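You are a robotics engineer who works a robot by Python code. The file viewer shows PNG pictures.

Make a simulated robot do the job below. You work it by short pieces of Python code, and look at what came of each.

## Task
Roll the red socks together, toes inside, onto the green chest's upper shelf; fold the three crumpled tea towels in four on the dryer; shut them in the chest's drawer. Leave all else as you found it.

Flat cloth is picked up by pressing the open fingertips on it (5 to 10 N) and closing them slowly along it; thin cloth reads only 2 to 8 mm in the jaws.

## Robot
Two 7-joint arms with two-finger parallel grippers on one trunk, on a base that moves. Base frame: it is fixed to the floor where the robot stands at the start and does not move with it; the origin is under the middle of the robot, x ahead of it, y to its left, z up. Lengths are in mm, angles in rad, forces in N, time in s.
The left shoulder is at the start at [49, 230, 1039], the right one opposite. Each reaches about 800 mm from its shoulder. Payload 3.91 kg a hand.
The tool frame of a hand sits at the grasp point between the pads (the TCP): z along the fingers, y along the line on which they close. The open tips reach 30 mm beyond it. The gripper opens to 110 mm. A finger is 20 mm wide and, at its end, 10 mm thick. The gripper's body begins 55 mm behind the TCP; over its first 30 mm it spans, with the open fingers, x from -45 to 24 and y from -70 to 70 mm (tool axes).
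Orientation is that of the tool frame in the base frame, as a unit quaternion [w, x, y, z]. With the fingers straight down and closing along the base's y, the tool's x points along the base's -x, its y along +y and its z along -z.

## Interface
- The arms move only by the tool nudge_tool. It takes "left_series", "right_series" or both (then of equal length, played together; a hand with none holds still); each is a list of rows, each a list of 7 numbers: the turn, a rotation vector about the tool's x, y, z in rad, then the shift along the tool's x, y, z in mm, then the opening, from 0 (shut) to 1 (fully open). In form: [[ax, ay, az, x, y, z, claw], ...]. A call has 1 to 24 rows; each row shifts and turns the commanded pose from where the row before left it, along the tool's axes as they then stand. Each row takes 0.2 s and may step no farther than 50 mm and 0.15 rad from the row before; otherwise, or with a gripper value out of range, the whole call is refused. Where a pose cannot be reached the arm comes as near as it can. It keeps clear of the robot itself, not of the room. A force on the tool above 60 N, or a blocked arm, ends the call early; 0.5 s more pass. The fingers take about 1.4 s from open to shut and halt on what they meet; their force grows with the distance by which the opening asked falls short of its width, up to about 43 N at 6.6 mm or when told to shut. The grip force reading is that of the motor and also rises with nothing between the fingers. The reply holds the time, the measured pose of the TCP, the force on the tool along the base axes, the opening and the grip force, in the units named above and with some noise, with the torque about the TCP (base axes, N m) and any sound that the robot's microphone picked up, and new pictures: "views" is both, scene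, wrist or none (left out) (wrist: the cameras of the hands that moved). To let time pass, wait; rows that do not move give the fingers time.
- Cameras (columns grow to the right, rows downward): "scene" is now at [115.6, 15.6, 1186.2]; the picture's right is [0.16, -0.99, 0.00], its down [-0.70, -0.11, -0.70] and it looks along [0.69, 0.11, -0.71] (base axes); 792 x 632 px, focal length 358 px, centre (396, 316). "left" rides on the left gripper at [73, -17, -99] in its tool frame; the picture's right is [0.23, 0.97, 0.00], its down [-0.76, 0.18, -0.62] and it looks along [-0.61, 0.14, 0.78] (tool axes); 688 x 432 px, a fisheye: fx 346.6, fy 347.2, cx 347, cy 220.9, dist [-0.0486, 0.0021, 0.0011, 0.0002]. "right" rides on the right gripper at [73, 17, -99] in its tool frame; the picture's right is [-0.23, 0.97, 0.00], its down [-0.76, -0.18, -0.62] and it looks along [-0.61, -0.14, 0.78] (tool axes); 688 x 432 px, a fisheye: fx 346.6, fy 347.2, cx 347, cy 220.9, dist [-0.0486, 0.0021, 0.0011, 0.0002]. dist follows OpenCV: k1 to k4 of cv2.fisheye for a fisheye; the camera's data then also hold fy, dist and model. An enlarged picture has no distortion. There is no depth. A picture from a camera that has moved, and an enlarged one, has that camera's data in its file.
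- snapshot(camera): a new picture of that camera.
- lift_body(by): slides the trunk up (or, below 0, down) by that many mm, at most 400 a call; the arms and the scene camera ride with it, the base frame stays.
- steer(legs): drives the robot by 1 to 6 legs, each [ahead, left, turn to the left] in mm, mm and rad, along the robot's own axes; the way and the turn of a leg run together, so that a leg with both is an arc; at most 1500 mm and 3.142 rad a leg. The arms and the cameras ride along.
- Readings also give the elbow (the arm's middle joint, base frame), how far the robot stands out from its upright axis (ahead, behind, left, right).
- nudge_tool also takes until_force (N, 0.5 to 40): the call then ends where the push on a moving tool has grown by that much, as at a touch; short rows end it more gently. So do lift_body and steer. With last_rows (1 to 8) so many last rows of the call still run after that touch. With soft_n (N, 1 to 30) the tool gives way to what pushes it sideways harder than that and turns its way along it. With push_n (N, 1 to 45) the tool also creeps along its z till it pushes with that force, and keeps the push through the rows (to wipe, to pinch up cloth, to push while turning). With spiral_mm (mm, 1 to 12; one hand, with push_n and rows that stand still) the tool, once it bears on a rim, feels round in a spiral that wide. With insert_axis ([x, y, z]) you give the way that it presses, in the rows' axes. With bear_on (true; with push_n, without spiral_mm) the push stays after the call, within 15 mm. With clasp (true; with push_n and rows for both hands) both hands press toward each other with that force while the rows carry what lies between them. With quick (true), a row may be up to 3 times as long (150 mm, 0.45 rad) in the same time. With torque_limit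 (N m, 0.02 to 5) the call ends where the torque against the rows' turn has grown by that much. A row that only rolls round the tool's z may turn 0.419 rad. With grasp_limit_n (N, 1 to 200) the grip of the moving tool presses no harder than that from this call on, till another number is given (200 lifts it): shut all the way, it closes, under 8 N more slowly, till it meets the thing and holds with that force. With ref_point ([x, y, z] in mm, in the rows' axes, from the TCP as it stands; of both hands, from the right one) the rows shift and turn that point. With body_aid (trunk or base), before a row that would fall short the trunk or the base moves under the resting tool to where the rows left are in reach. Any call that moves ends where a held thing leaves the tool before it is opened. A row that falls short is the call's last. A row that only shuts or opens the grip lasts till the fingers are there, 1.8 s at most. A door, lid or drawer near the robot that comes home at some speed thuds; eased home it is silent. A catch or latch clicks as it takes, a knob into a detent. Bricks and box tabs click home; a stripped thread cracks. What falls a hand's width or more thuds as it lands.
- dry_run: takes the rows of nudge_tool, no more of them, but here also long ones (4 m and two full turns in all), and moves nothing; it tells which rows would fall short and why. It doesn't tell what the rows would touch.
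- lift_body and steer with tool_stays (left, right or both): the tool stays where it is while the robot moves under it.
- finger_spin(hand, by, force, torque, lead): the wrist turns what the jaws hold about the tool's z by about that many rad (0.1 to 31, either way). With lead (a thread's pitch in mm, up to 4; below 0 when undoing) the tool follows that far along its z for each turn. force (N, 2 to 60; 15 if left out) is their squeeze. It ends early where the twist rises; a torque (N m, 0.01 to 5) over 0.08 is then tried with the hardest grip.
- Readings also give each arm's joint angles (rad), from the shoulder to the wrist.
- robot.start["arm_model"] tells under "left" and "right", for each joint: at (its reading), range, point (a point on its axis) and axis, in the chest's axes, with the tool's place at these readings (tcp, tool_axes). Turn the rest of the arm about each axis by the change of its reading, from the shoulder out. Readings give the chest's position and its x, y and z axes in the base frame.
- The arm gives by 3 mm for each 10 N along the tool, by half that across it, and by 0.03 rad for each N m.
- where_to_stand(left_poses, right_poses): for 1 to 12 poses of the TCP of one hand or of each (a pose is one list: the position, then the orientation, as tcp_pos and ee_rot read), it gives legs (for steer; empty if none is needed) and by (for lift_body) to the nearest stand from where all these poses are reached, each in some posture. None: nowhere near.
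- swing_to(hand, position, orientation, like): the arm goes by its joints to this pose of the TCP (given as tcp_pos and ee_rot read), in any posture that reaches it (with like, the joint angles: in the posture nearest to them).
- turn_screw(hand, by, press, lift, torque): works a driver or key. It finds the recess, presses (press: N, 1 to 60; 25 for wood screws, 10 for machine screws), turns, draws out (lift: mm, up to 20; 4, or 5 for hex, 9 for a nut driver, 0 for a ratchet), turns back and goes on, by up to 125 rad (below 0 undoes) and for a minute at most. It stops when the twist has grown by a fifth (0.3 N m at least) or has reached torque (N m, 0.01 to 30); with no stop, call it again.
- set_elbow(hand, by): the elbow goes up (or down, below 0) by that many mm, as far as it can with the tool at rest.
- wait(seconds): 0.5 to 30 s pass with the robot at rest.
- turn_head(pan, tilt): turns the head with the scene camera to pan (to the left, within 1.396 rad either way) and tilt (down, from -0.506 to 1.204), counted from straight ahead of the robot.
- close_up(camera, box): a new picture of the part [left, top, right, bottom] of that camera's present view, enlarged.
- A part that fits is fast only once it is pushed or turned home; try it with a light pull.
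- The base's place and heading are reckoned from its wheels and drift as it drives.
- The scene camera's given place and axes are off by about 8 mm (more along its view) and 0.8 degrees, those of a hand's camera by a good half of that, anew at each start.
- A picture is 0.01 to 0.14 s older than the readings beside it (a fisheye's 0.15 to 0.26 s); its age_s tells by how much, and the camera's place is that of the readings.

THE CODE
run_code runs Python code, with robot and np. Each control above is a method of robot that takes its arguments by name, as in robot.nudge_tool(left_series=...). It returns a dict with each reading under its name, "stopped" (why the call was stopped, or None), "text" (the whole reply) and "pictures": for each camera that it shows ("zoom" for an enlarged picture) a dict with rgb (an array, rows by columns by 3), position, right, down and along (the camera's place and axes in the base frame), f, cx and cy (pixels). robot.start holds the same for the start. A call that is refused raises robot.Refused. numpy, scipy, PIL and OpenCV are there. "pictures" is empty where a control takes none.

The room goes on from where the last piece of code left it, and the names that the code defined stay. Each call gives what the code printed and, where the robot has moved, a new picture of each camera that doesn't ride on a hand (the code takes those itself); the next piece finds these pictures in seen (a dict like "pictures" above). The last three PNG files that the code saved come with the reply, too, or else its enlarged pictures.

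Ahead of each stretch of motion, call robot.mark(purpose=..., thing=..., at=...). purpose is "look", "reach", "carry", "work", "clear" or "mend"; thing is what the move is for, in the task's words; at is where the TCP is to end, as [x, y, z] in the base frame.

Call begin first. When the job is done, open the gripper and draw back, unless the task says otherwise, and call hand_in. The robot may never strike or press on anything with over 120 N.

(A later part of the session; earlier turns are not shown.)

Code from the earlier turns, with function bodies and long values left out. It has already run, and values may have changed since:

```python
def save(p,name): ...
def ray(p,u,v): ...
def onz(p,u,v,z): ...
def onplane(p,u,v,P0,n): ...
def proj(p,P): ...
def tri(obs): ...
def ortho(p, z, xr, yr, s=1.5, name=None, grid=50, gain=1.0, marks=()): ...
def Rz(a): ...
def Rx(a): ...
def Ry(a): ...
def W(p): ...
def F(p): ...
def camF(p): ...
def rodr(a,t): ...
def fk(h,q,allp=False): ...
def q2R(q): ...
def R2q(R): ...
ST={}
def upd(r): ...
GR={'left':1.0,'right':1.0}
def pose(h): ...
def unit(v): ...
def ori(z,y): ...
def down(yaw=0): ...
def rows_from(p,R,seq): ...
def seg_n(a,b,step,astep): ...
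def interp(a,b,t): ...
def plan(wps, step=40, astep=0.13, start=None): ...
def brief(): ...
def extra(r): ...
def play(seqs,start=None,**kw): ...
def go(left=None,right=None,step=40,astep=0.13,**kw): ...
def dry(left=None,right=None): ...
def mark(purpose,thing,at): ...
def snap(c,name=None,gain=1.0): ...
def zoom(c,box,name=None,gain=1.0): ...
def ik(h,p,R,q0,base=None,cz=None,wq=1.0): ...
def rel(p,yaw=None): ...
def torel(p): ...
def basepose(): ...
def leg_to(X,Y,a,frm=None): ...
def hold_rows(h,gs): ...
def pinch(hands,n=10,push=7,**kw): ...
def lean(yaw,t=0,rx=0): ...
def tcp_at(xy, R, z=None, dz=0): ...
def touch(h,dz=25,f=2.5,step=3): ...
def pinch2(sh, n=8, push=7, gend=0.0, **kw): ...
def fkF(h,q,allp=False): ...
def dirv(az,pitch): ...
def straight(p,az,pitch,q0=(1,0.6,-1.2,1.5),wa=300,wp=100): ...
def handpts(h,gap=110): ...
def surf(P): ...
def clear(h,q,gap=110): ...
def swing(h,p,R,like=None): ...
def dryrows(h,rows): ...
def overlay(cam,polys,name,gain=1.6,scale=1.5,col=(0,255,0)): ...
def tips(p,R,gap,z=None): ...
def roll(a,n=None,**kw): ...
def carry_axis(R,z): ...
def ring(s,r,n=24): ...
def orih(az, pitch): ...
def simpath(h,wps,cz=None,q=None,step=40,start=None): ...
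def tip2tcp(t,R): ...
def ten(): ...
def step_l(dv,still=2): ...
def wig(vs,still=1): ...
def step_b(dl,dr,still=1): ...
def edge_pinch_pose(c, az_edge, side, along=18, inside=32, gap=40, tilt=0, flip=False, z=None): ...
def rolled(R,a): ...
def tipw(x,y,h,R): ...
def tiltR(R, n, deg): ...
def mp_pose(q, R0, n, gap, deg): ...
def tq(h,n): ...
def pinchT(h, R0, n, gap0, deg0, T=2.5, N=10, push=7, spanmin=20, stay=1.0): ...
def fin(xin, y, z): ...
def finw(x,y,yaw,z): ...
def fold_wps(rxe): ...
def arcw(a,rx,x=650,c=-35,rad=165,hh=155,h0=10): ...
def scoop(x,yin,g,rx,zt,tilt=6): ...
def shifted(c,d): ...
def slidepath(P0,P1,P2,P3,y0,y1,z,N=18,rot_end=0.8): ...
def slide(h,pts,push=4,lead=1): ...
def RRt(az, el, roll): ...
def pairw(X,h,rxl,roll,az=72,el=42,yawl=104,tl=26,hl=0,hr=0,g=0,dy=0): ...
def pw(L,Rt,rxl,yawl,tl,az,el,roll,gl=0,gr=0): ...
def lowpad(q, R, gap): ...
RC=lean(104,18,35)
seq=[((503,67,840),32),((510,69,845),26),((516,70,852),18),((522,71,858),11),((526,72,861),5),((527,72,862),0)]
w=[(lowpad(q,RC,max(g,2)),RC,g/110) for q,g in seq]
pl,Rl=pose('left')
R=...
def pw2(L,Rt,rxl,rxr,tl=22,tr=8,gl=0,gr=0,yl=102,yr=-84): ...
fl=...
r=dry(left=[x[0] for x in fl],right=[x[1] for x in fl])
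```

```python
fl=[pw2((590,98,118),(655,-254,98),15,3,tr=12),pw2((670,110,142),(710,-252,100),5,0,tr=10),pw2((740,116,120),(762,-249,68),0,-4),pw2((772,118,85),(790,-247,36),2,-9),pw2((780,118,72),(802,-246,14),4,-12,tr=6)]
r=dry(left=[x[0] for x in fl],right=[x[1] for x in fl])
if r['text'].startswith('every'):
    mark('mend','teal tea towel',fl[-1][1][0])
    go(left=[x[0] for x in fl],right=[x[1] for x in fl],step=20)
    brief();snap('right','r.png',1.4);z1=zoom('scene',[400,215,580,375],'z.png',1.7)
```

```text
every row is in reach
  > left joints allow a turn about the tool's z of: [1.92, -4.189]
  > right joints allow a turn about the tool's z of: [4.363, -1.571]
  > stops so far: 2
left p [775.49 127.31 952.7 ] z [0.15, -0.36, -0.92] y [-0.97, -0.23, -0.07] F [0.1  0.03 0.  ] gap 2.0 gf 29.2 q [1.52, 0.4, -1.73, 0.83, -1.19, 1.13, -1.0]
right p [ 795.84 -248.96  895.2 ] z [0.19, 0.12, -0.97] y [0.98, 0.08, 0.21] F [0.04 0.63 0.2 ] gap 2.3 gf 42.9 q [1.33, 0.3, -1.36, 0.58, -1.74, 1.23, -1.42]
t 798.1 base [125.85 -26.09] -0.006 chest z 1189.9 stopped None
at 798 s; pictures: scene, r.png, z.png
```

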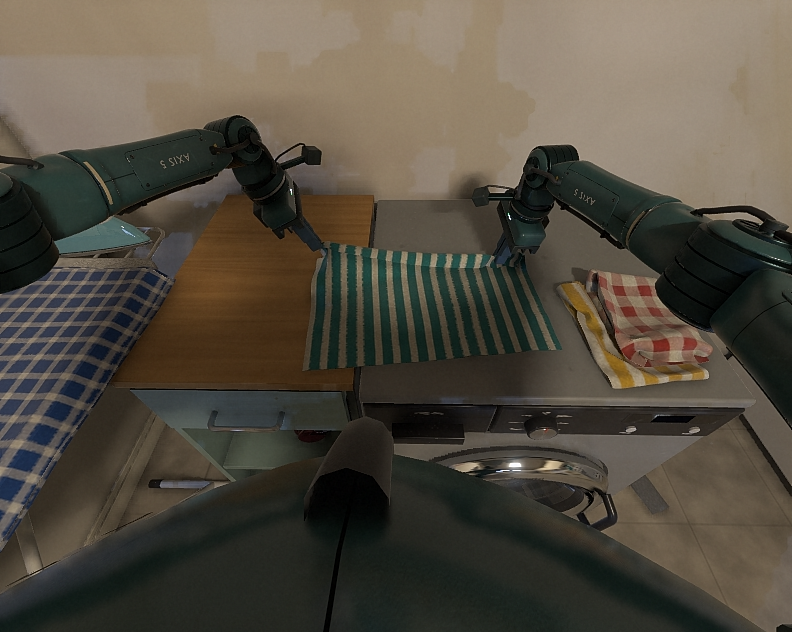

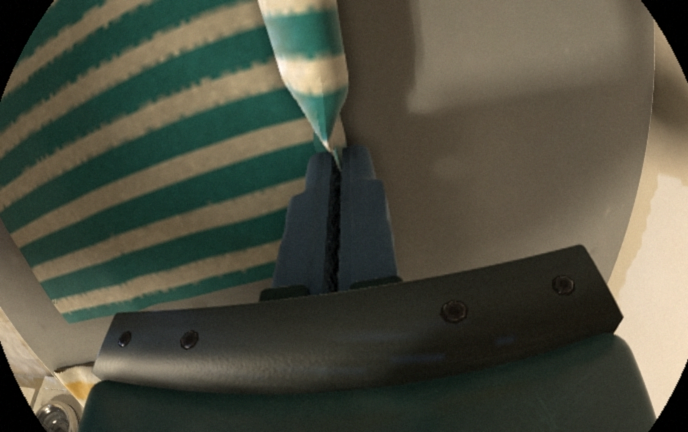

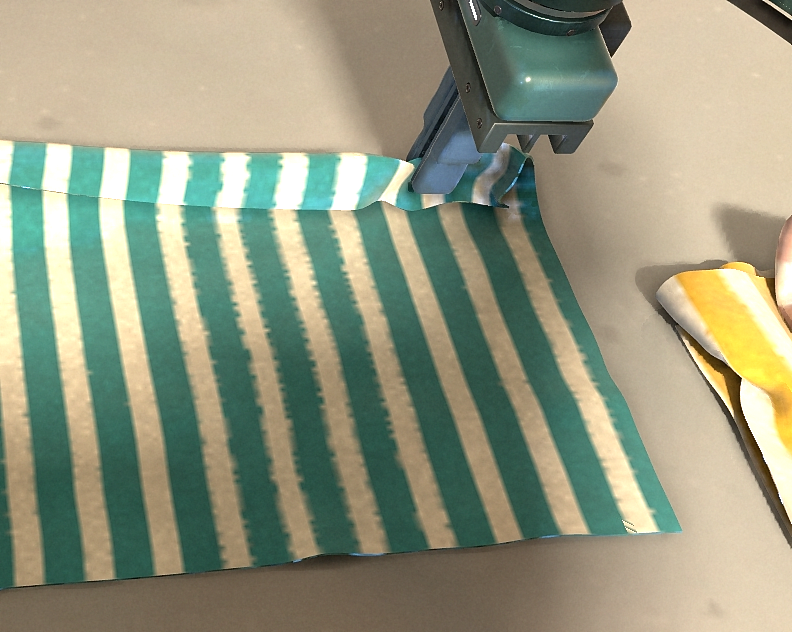

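```python
pr,Rr=pose('right')
R2=lean(-84,10,-14)
w=[(pr+[2,0,0],Rr,0.08),(pr+[5,0,1],Rr,0.16),(pr+[7,0,4],Rr,0.22),(pr+[7,0,22],Rr,0.26),(tipw(795,-275,70,R2),R2,0.36)]
r=dry(right=w)
go(right=w,step=18)
brief();cr=snap('right','r.png',1.4);z1=zoom('scene',[440,230,550,310],'z.png',1.7);z2=zoom('right',[200,20,480,280],'z2.png',1.6)
```

```text
every row is in reach
  > right joints allow a turn about the tool's z of: [4.363, -1.571]
  > stops so far: 2
left p [775.64 127.14 952.3 ] z [0.15, -0.36, -0.92] y [-0.97, -0.23, -0.07] F [ 0.41  0.01 -0.2 ] gap 2.0 gf 29.8 q [1.52, 0.4, -1.73, 0.83, -1.19, 1.13, -1.0]
right p [ 788.02 -281.19  950.7 ] z [0.23, 0.2, -0.95] y [0.97, 0.06, 0.24] F [0.14 0.24 0.  ] gap 40.0 gf 0.0 q [1.37, 0.48, -1.31, 0.8, -1.68, 1.29, -1.39]
t 800.0 base [125.85 -26.09] -0.006 chest z 1189.9 stopped None
at 800 s; pictures: scene, r.png, z.png, z2.png
```

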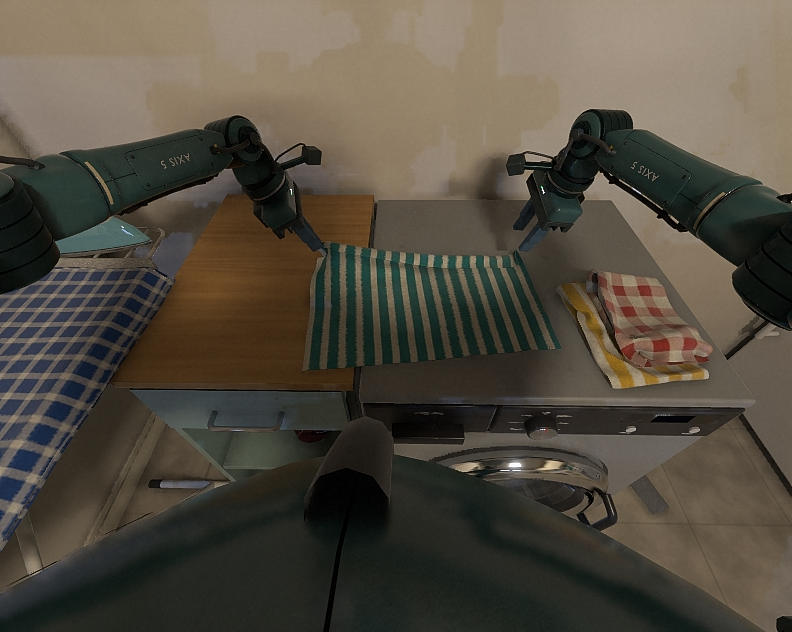

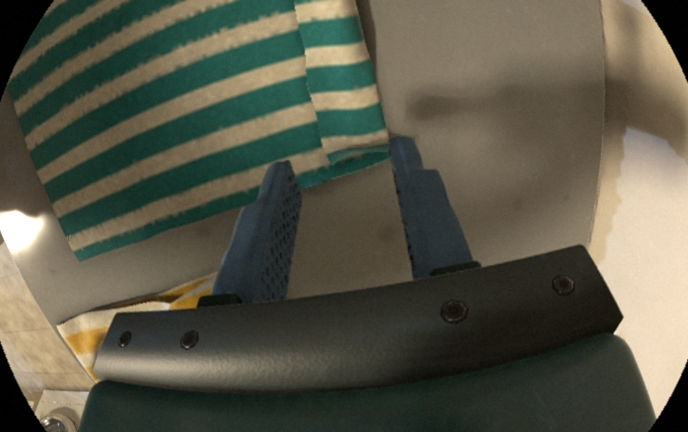

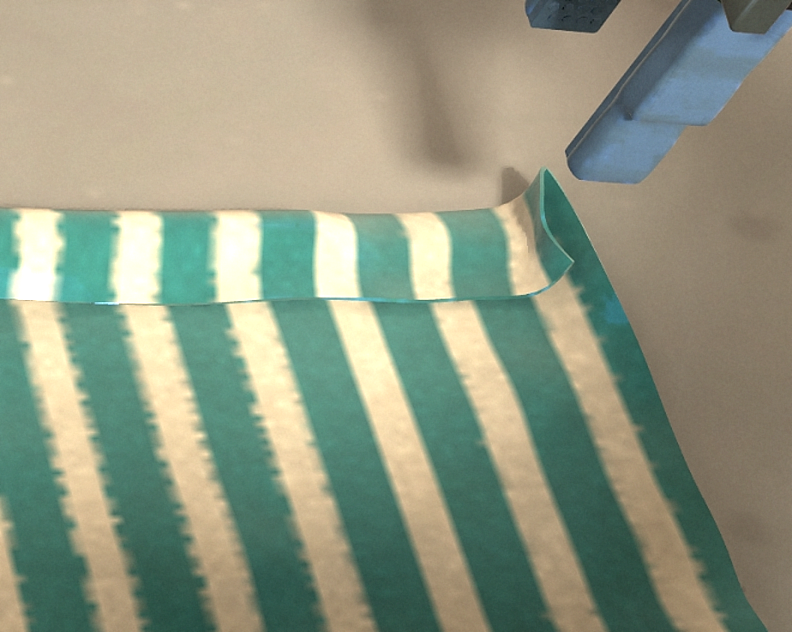

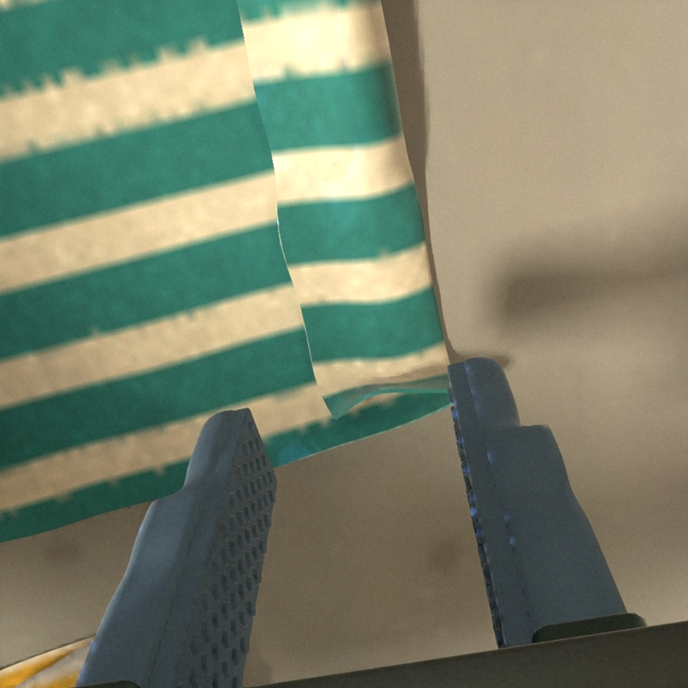

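```python
for d in ([0,0,0],[0,-9,0]):
    s2=shifted(z1,d);print(d)
    for a,b in [((333,418),(573,262)),((313,362),(517,296)),((303,308),(451,299)),((290,265),(412,299)),((278,203),(358,299)),((430,287),(450,213))]:
        X,e=tri([(z2,*a),(s2,*b)]);print(X.round(0),np.round(e,1),onz(z2,*a,857).round(),onz(z2,*a,865).round())
print(cr['position'])
```

```text
[0, 0, 0]
[ 796. -285.  860.] [3.8 3.8] [ 795. -290.  857.] [ 794. -288.  865.]
[ 794. -271.  849.] [2.8 2.8] [ 793. -272.  857.] [ 792. -270.  865.]
[ 795. -254.  847.] [3.9 3.9] [ 793. -256.  857.] [ 792. -255.  865.]
[ 793. -242.  848.] [3.3 3.3] [ 792. -244.  857.] [ 791. -244.  865.]
[ 794. -226.  847.] [2.7 2.7] [ 792. -228.  857.] [ 791. -228.  865.]
[ 834. -259.  846.] [0.7 0.7] [ 831. -258.  857.] [ 829. -257.  865.]
[0, -9, 0]
[ 795. -290.  861.] [0.4 0.4] [ 795. -290.  857.] [ 794. -288.  865.]
[ 793. -275.  850.] [1.5 1.5] [ 793. -272.  857.] [ 792. -270.  865.]
[ 793. -258.  848.] [0.4 0.4] [ 793. -256.  857.] [ 792. -255.  865.]
[ 792. -246.  850.] [0.9 0.9] [ 792. -244.  857.] [ 791. -244.  865.]
[ 792. -230.  850.] [1.5 1.5] [ 792. -228.  857.] [ 791. -228.  865.]
[ 832. -262.  848.] [3.5 3.5] [ 831. -258.  857.] [ 829. -257.  865.]
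[ 774.45 -227.47 1062.  ]
at 800 s; pictures: none, as the robot has not moved
```

```python
Rq=lean(-112,27);nq=Rq[:2,1]/np.linalg.norm(Rq[:2,1]);q=np.array([818,-270.]);g0=39
pq=tcp_at(q-nq*g0/2,Rq);pe=tcp_at(q-nq*2.5,Rq);print(nq,pq,pe)
r=dry(right=[(pq+[0,0,12],Rq),(pq,Rq),(pe,Rq),(pe+[-8,0,30],Rq)])
if r['text'].startswith('every'):
    mark('mend','teal tea towel',pq)
    go(right=[(pq+[0,0,26],Rq,g0/110),(pq+[0,0,10],Rq,g0/110)],step=20)
    touch('right',dz=16,f=2,step=2)
    cr=snap('right','r.png',1.4);z2=zoom('right',[220,60,480,300],'z2.png',1.6);print(F(ST['right_torque']))
```

```text
[ 0.93 -0.37] [ 797.82 -267.89  882.82] [ 813.58 -274.26  882.82]
right hand would fall short: row 2, 3, 4 (row 2: the arm is stretched; short by 11.0 mm and 0.017 rad; the last pose is in reach with the trunk moved by -50.0 mm; with body_aid the robot looks for a place from which the rows are in reach)
at 800 s; pictures: scene
```

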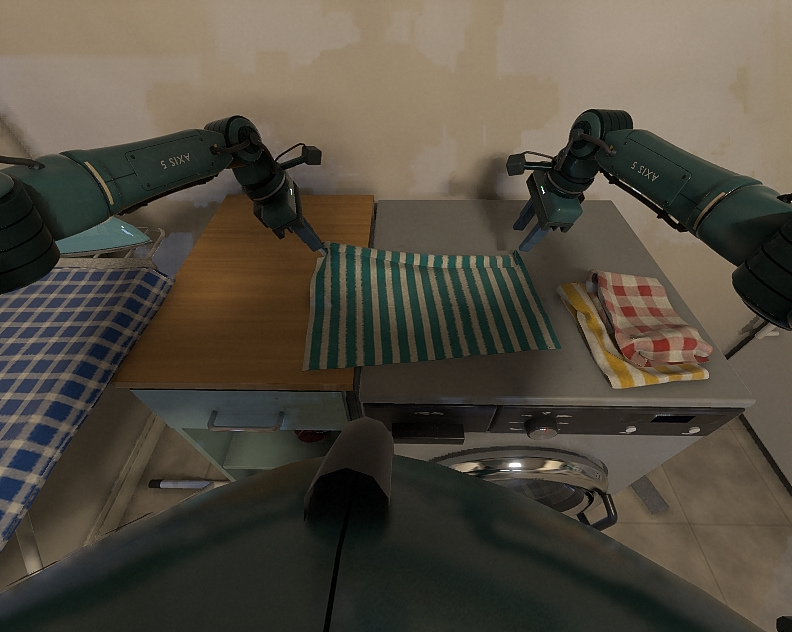

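```python
Rq=lean(-92,16);nq=Rq[:2,1]/np.linalg.norm(Rq[:2,1]);q=np.array([818,-271.]);g0=37
pq=tcp_at(q-nq*g0/2,Rq);pe=tcp_at(q-nq*2.5,Rq)
RLn=lean(102,22,24);pLn=tipw(772,118,76,RLn)
for hd in (0.25,0.3,0.35):
    a=ik('right',pe,Rq,np.array(ST['right_joint angles']),base=(126,-26,hd),wq=0.3);b=ik('left',pLn,RLn,np.array(ST['left_joint angles']),base=(126,-26,hd),wq=0.3)
    print(hd,a[0].round(2),round(a[1],1),b[0].round(2),round(b[1],1))
```

```text
0.25 [ 1.26  0.62 -1.23  0.5  -1.54  1.39 -1.48] 0.0 [ 1.55  0.16 -1.82  0.98 -1.5   0.79 -0.69] 0.0
0.3 [ 1.22  0.75 -1.23  0.64 -1.52  1.38 -1.42] 0.0 [ 1.54  0.07 -1.82  0.89 -1.45  0.8  -0.76] 0.0
0.35 [ 1.19  0.86 -1.23  0.74 -1.49  1.36 -1.38] 0.0 [ 1.52 -0.03 -1.81  0.78 -1.41  0.81 -0.84] 0.0
at 800 s; pictures: none, as the robot has not moved
```

```python
mark('mend','teal tea towel',pq)
go(left=[(pLn,RLn,0)],step=20,astep=0.1)
r=upd(robot.steer(legs=[leg_to(125,-26,0.28)],tool_stays='both'));extra(r);brief()
r=dry(right=[(pq+[0,0,12],Rq),(pq,Rq),(pe,Rq),(pe+[-8,0,30],Rq)])
if r['text'].startswith('every'):
    go(right=[(pq+[0,0,28],Rq,g0/110)],step=20)
    cr=snap('right','r.png',1.4);ortho(cr,855,(740,880),(-330,-190),5,'o.png',gain=1.6,marks=[q,q-nq*g0])
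```

```text
> left joints allow a turn about the tool's z of: [2.443, -3.316]
  > stops so far: 2
  > stops so far: 2
left p [757.71 126.06 952.9 ] z [0.47, -0.25, -0.85] y [-0.86, -0.34, -0.38] F [0.29 0.08 0.1 ] gap 2.0 gf 29.5 q [1.54, 0.09, -1.81, 0.9, -1.47, 0.8, -0.75]
right p [ 788.53 -280.74  950.6 ] z [0.22, 0.2, -0.96] y [0.97, 0.06, 0.24] F [-0.12  0.07  0.2 ] gap 40.0 gf 0.0 q [1.26, 1.03, -1.27, 1.23, -1.64, 1.26, -1.22]
t 804.1 base [123.59 -28.46] 0.283 chest z 1190.5 stopped None
every row is in reach
  > right joints allow a turn about the tool's z of: [4.189, -1.571]
  > stops so far: 2
at 805 s; pictures: scene, r.png, o.png
```

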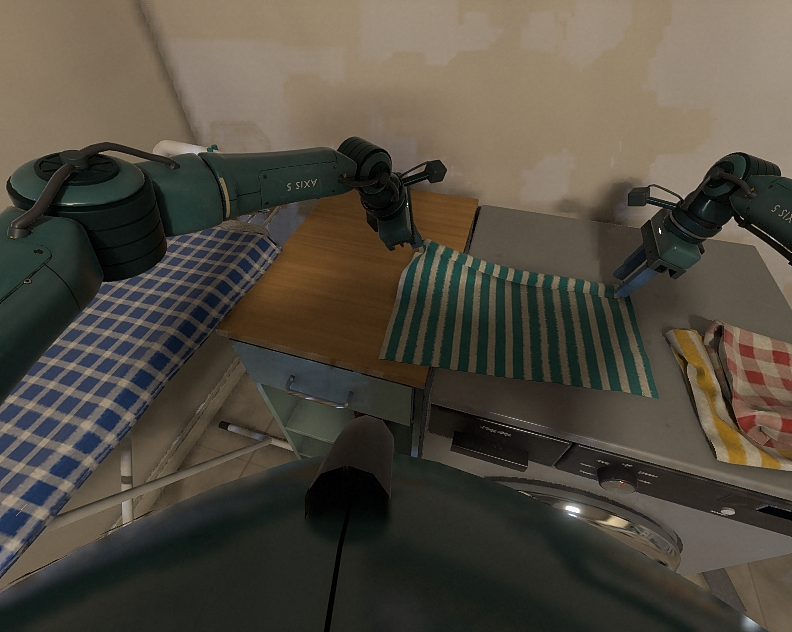

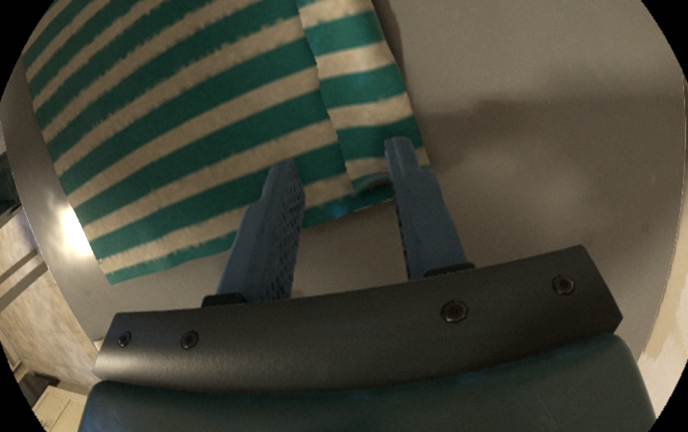

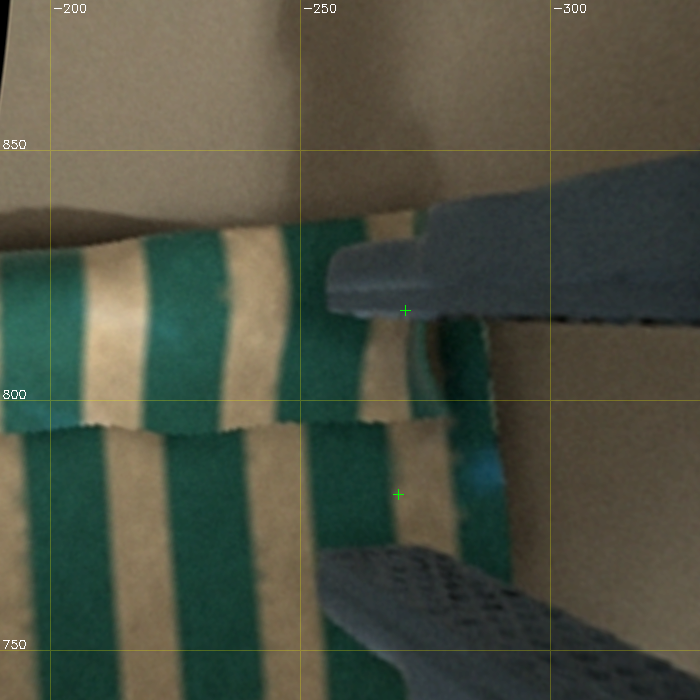

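```python
q=np.array([825,-263.]);g0=38;pq=tcp_at(q-nq*g0/2,Rq)
go(right=[(pq+[0,0,10],Rq,g0/110)],step=15)
touch('right',dz=16,f=2,step=2)
snap('right','r0.png',1.4)
pinch2({'right':+1},n=8,push=4)
p,R=pose('right');print(p,ST['right_finger_gap'])
go(right=[(p+[2,0,30],None,0),(p+[-8,-3,62],None,0)],step=15)
brief();cr=snap('right','r.png',1.4);z1=zoom('scene',[520,220,680,340],'z.png',1.7)
```

```text
> right joints allow a turn about the tool's z of: [4.363, -1.571]
  > stops so far: 2
  > right joints allow a turn about the tool's z of: [4.363, -1.571]
  > stops so far: 2
  > stopped in row 8 (right hand): the force on the tool changed by as much as was asked; the commanded pose now lies on the row's line, as far along as the tool got
STOPPED stopped in row 8 (right hand): the force on the tool changed by as much as was asked; the commanded pose now lies on the row's line, as far along as the tool got
touch right [ 806.99 -262.33  882.7 ] [0.19 0.05 1.  ]
  > right joints allow a turn about the tool's z of: [4.363, -1.396]
  > stops so far: 2
[ 822.95 -262.4   882.3 ] 2.6
  > right joints allow a turn about the tool's z of: [4.363, -1.571]
  > stops so far: 2
left p [757.68 126.15 952.7 ] z [0.47, -0.25, -0.85] y [-0.86, -0.34, -0.38] F [ 0.46 -0.19 -0.2 ] gap 2.0 gf 29.2 q [1.54, 0.1, -1.81, 0.9, -1.47, 0.8, -0.75]
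right p [ 814.81 -265.62  942.6 ] z [0.01, 0.27, -0.96] y [1.0, -0.04, 0.0] F [0.24 0.27 0.2 ] gap 2.6 gf 26.4 q [1.34, 0.75, -1.27, 0.7, -1.52, 1.46, -1.34]
t 811.7 base [123.59 -28.46] 0.283 chest z 1190.5 stopped None
at 812 s; pictures: scene, r0.png, r.png, z.png
```

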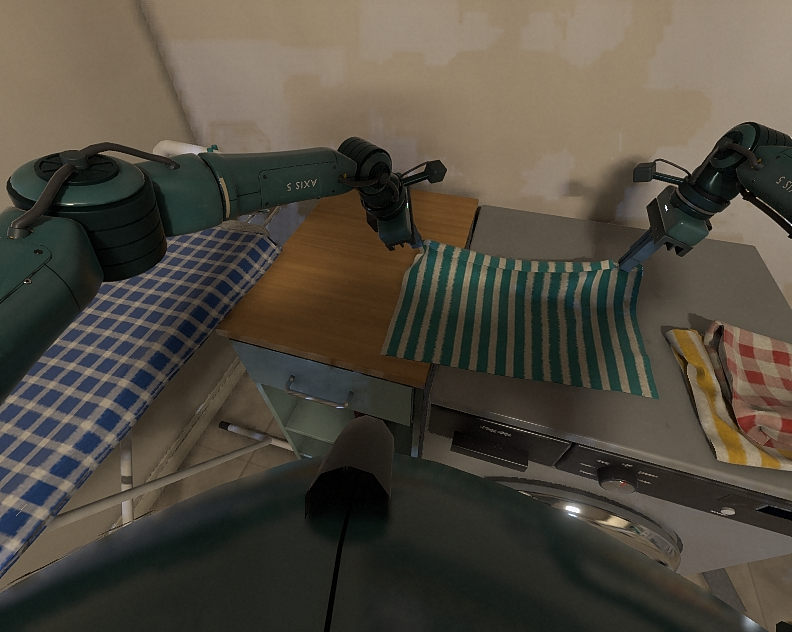

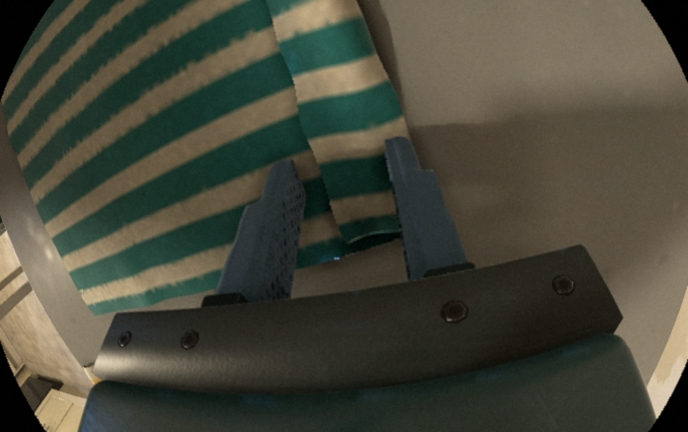

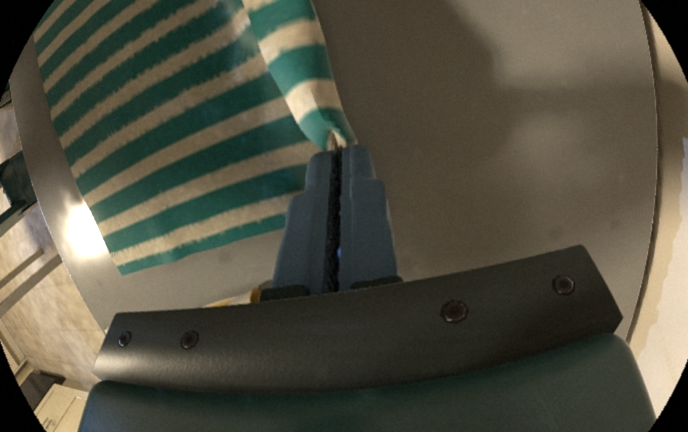

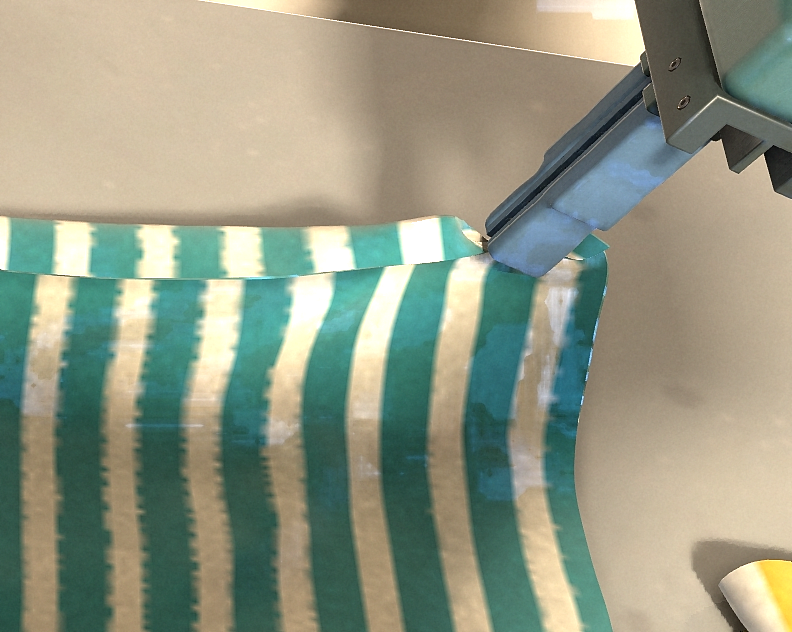

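```python
z1=zoom('scene',[595,240,655,290],'z.png',1.7);z2=zoom('right',[270,60,410,200],'z2.png',1.6);z3=zoom('left',[250,0,470,220],'z3.png',1.6)
```

```text
at 812 s; pictures: z.png, z2.png, z3.png
```

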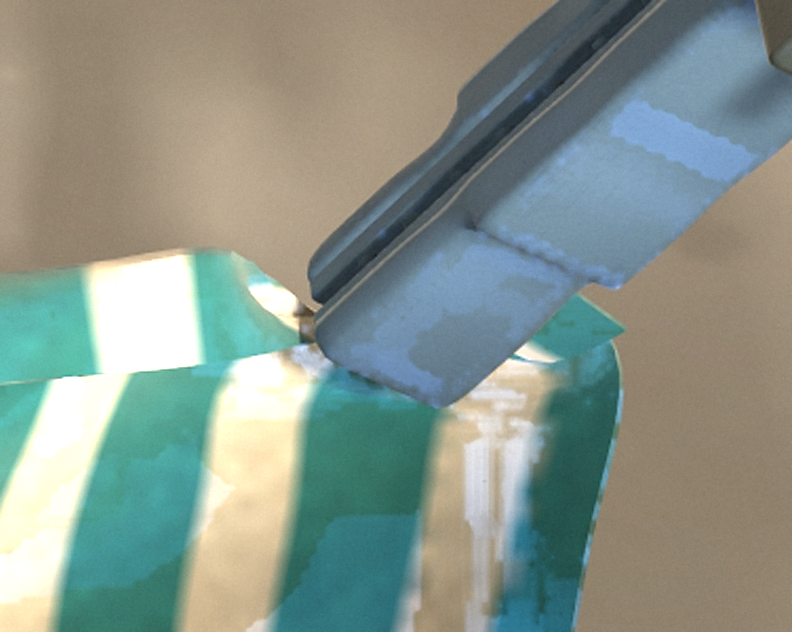

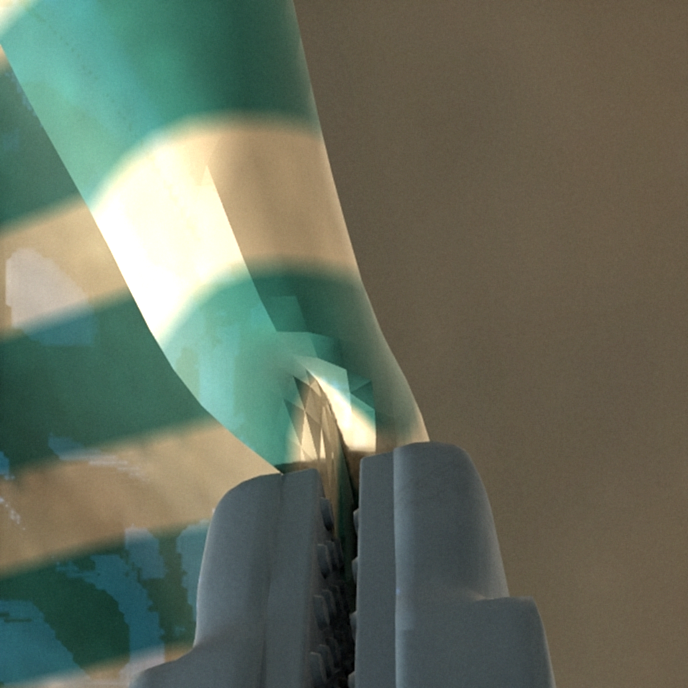

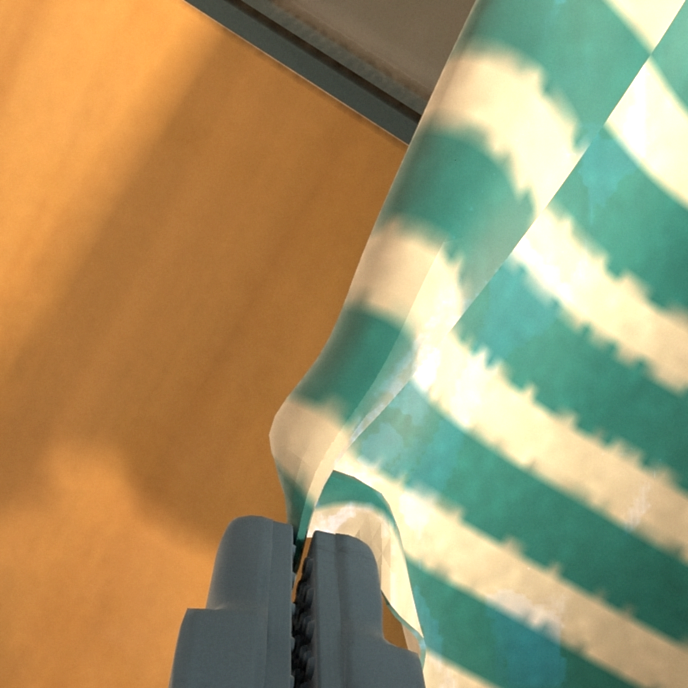

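```python
a1=pw2((750,119,115),(785,-264,108),16,-2,tl=22,tr=18,yr=-88)
a2=pw2((718,119,148),(752,-270,146),10,-4,tl=22,tr=20,yr=-86)
r=dry(left=[a1[0],a2[0]],right=[a1[1],a2[1]])
mark('work','teal tea towel',a2[1][0])
go(left=[a1[0],a2[0]],right=[a1[1],a2[1]],step=16)
brief();cs=snap('scene');z1=zoom('scene',[360,190,690,420],'z.png',1.6);cl=snap('left','l.png',1.4);cr=snap('right','r.png',1.4)
```

```text
every row is in reach
  > left joints allow a turn about the tool's z of: [2.094, -4.014]
  > right joints allow a turn about the tool's z of: [4.189, -1.745]
  > stops so far: 2
left p [ 709.69  128.3  1027.1 ] z [0.25, -0.32, -0.91] y [-0.95, -0.27, -0.16] F [ 0.65 -0.86 -0.1 ] gap 2.0 gf 29.6 q [1.66, 0.18, -1.7, 1.0, -1.27, 1.13, -0.83]
right p [ 750.63 -280.34 1026.4 ] z [0.04, 0.35, -0.94] y [1.0, 0.05, 0.06] F [0.37 1.34 0.  ] gap 2.6 gf 27.2 q [1.35, 1.09, -1.19, 1.24, -1.42, 1.53, -1.21]
t 813.7 base [123.59 -28.46] 0.283 chest z 1190.5 stopped None
at 814 s; pictures: scene, z.png, l.png, r.png
```

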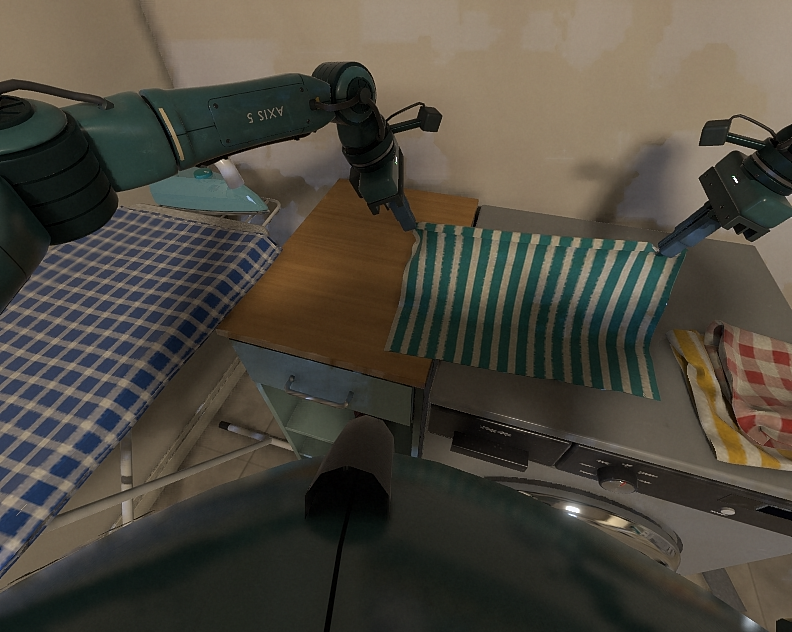

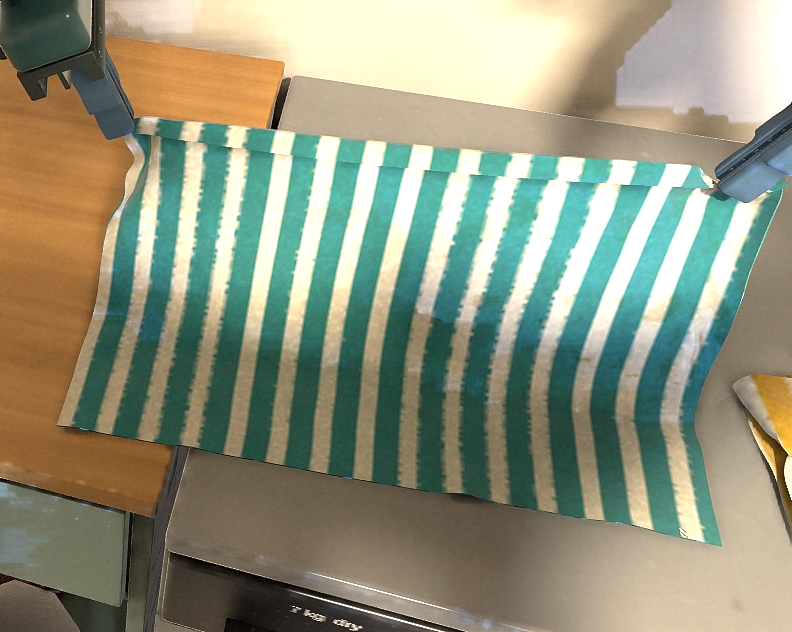

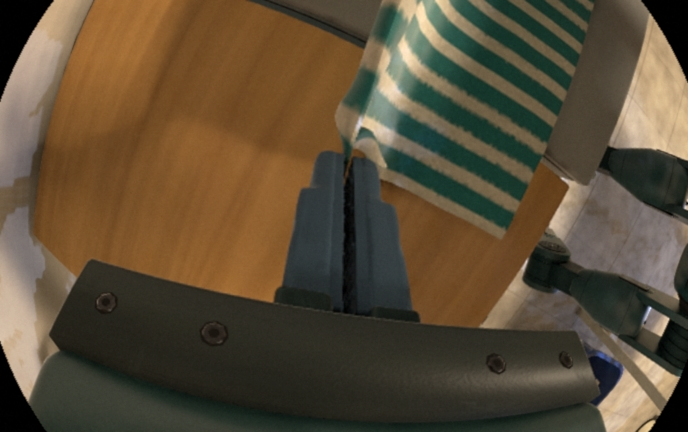

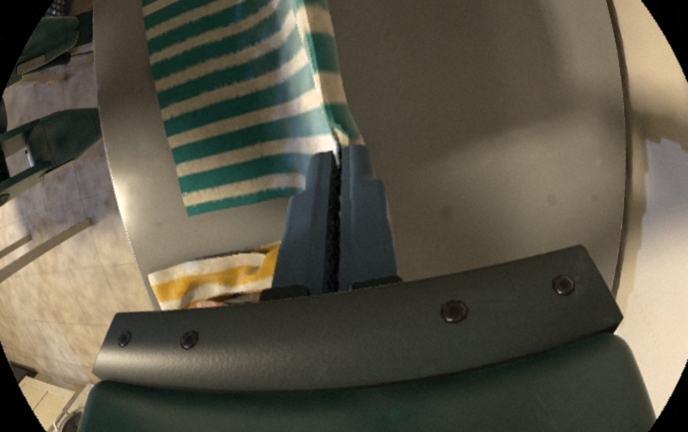

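```python
Lc=onz(cl,501,239,851);Rc_=onz(cr,188,215,851);print(Lc.round(),Rc_.round(),np.linalg.norm(Lc-Rc_),onz(cs,384,351,851).round(),onz(cs,660,400,851).round())
z3=zoom('left',[280,60,440,220],'z3.png',1.6);z2=zoom('right',[260,20,420,180],'z2.png',1.6)
```

```text
[562. 124. 851.] [ 586. -307.  851.] 431.97362551456297 [561. 119. 851.] [ 589. -301.  851.]
at 814 s; pictures: z3.png, z2.png
```

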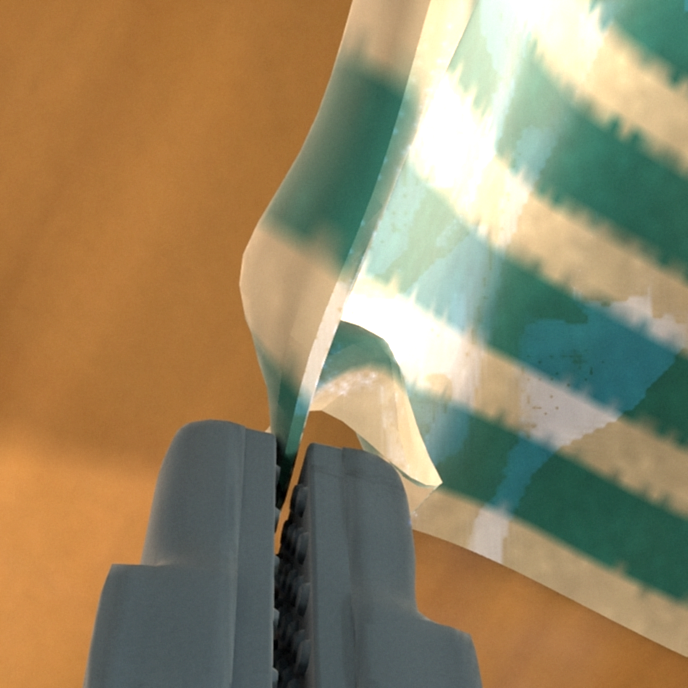

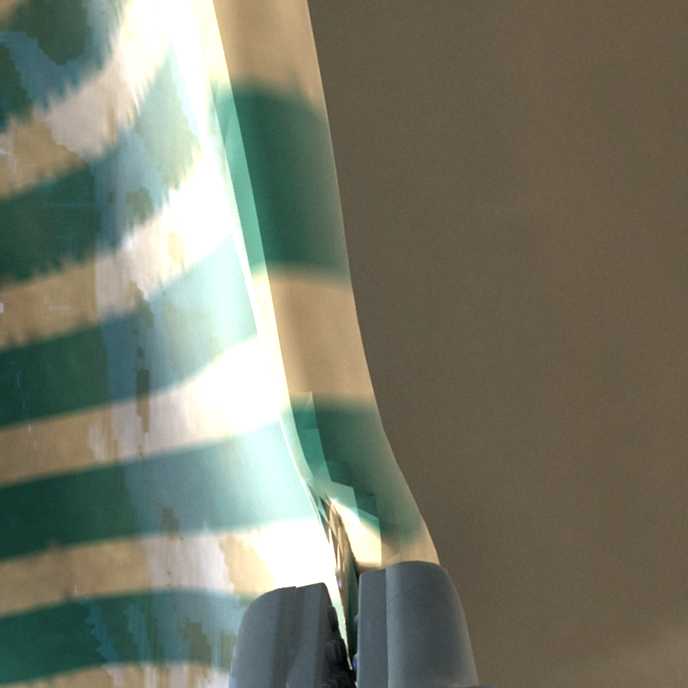

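```python
K=dict(tl=18,tr=18,yl=96,yr=-87)
fb=[pw2((665,116,138),(694,-274,136),16,-12,tl=20,tr=20,yl=100,yr=-86),pw2((612,113,104),(638,-277,102),24,-22,**K),pw2((574,111,62),(598,-279,60),30,-30,**K),pw2((556,110,26),(579,-280,25),34,-34,**K)]
r=dry(left=[x[0] for x in fb],right=[x[1] for x in fb])
for h,i in(('left',0),('right',1)):
    p,R,_=pw2((578,110,9),(602,-280,9),34,-34,**K)[i];P=p+handpts(h,4)@R.T;print(h,P[np.argsort(P[:,2])[:7]].round().tolist())
if r['text'].startswith('every'):
    mark('work','teal tea towel',fb[-1][1][0])
    go(left=[x[0] for x in fb],right=[x[1] for x in fb],step=16)
    brief();z1=zoom('scene',[350,270,690,450],'z.png',1.7);cl=snap('left','l.png',1.4);cr=snap('right','r.png',1.4)
```

```text
every row is in reach
left [[567.0, 116.0, 852.0], [569.0, 97.0, 858.0], [587.0, 123.0, 864.0], [589.0, 104.0, 870.0], [466.0, 151.0, 876.0], [473.0, 85.0, 897.0], [434.0, 161.0, 919.0]]
right [[592.0, -288.0, 852.0], [591.0, -269.0, 858.0], [613.0, -291.0, 864.0], [612.0, -272.0, 870.0], [498.0, -338.0, 876.0], [494.0, -272.0, 897.0], [468.0, -353.0, 919.0]]
  > left joints allow a turn about the tool's z of: [4.014, -3.84]
  > right joints allow a turn about the tool's z of: [3.316, -3.316]
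  > stops so far: 2
left p [539.68 116.35 901.8 ] z [0.58, -0.2, -0.79] y [-0.81, -0.26, -0.53] F [ 0.04 -0.92  0.2 ] gap 2.0 gf 29.6 q [1.52, 0.52, -2.0, 2.04, -2.53, 0.9, 0.29]
right p [ 562.56 -288.64  900.9 ] z [0.54, 0.29, -0.79] y [0.84, -0.12, 0.53] F [-0.05  1.33  0.5 ] gap 2.6 gf 27.1 q [1.0, 1.74, -1.64, 2.3, -2.54, 0.51, -0.15]
t 817.8 base [123.59 -28.46] 0.283 chest z 1190.5 stopped None
at 818 s; pictures: scene, z.png, l.png, r.png
```

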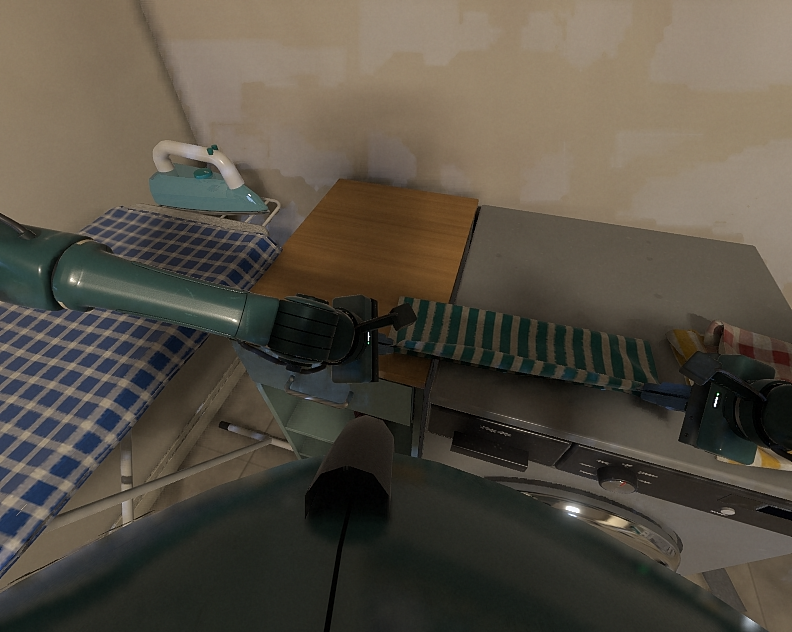

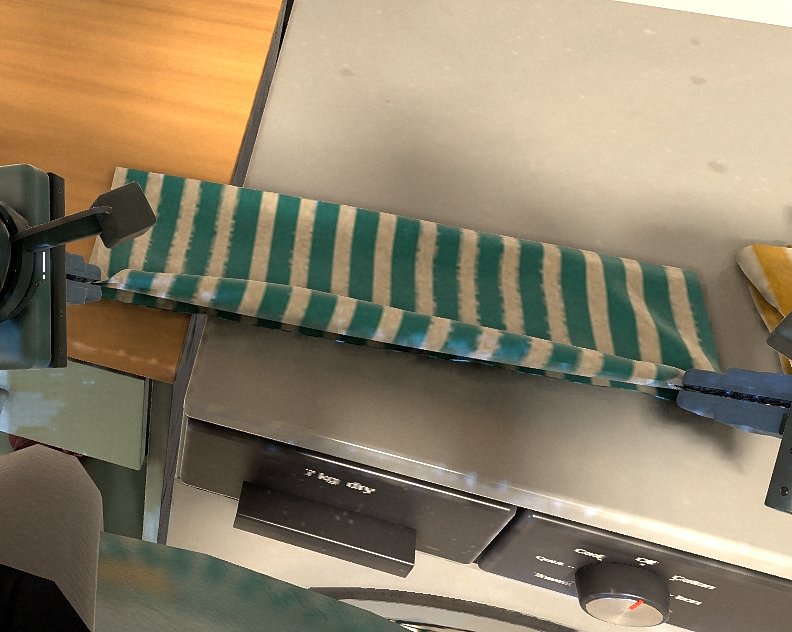

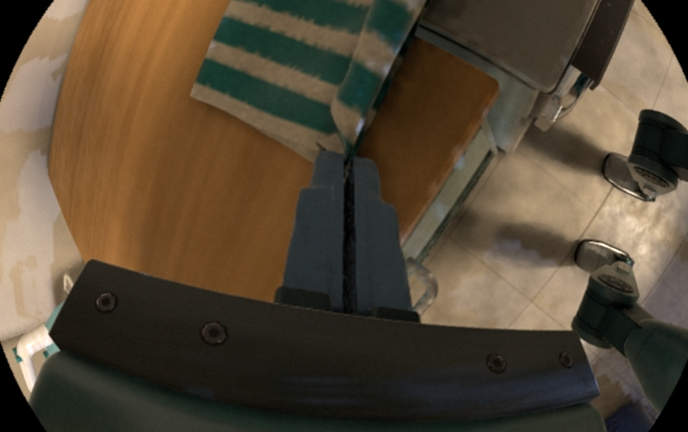

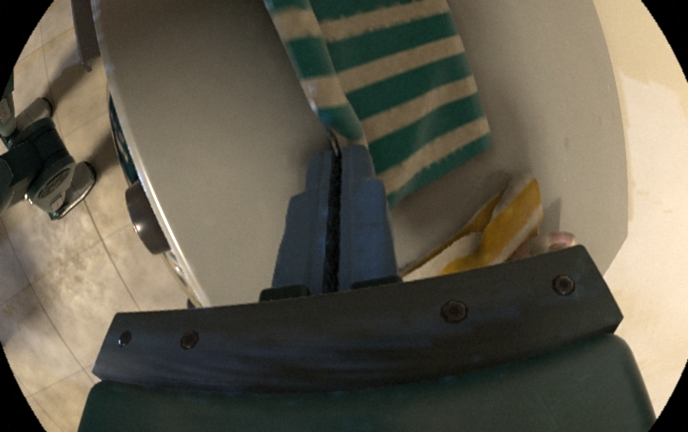

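```python
f1=pw2((559,110,13),(582,-280,13),34,-34,**K);f2=pw2((572,110,10),(595,-280,10),34,-34,**K)
go(left=[f1[0],f2[0]],right=[f1[1],f2[1]],step=8)
pl,Rl=pose('left');pr,Rr=pose('right')
mark('clear','teal tea towel',pr+[-10,0,110])
def rel(p,R,end,Re):
    return [(p+[0,0,3],R,0.08),(p+[0,0,6],R,0.17),(p+[0,0,9],R,0.27),(p+[0,0,11],R,0.33),(p+[0,0,12]-R[:,2]*22,R,0.34),(p+[0,0,22]-R[:,2]*45,R,0.36),(end,Re,0.42)]
go(left=rel(pl,Rl,pl+[0,50,110],lean(110,18,16)),right=rel(pr,Rr,pr+[20,0,110],lean(-100,12,-12)),step=25)
brief();cs=snap('scene');z1=zoom('scene',[350,270,690,450],'z.png',1.7);ortho(cs,855,(480,820),(-380,200),1.6,'o.png',gain=1.6);cr=snap('right','r.png',1.4)
```

```text
> left joints allow a turn about the tool's z of: [4.014, -3.84]
  > right joints allow a turn about the tool's z of: [3.142, -2.967]
  > stops so far: 2
  > left joints allow a turn about the tool's z of: [2.967, -3.142]
  > right joints allow a turn about the tool's z of: [3.491, -2.443]
  > stops so far: 2
left p [554.19 166.11 996.  ] z [0.36, -0.18, -0.92] y [-0.88, -0.4, -0.26] F [ 0.22 -0.04  0.  ] gap 44.7 gf 0.0 q [1.81, 0.61, -1.92, 1.94, -1.72, 0.96, -0.07]
right p [ 599.27 -289.25  995.7 ] z [0.24, 0.16, -0.96] y [0.96, -0.22, 0.2] F [0.19 0.46 0.3 ] gap 47.0 gf 0.0 q [1.07, 1.58, -1.12, 2.13, -1.66, 1.24, -0.53]
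t 821.8 base [123.59 -28.46] 0.283 chest z 1190.5 stopped None
at 822 s; pictures: scene, z.png, o.png, r.png
```

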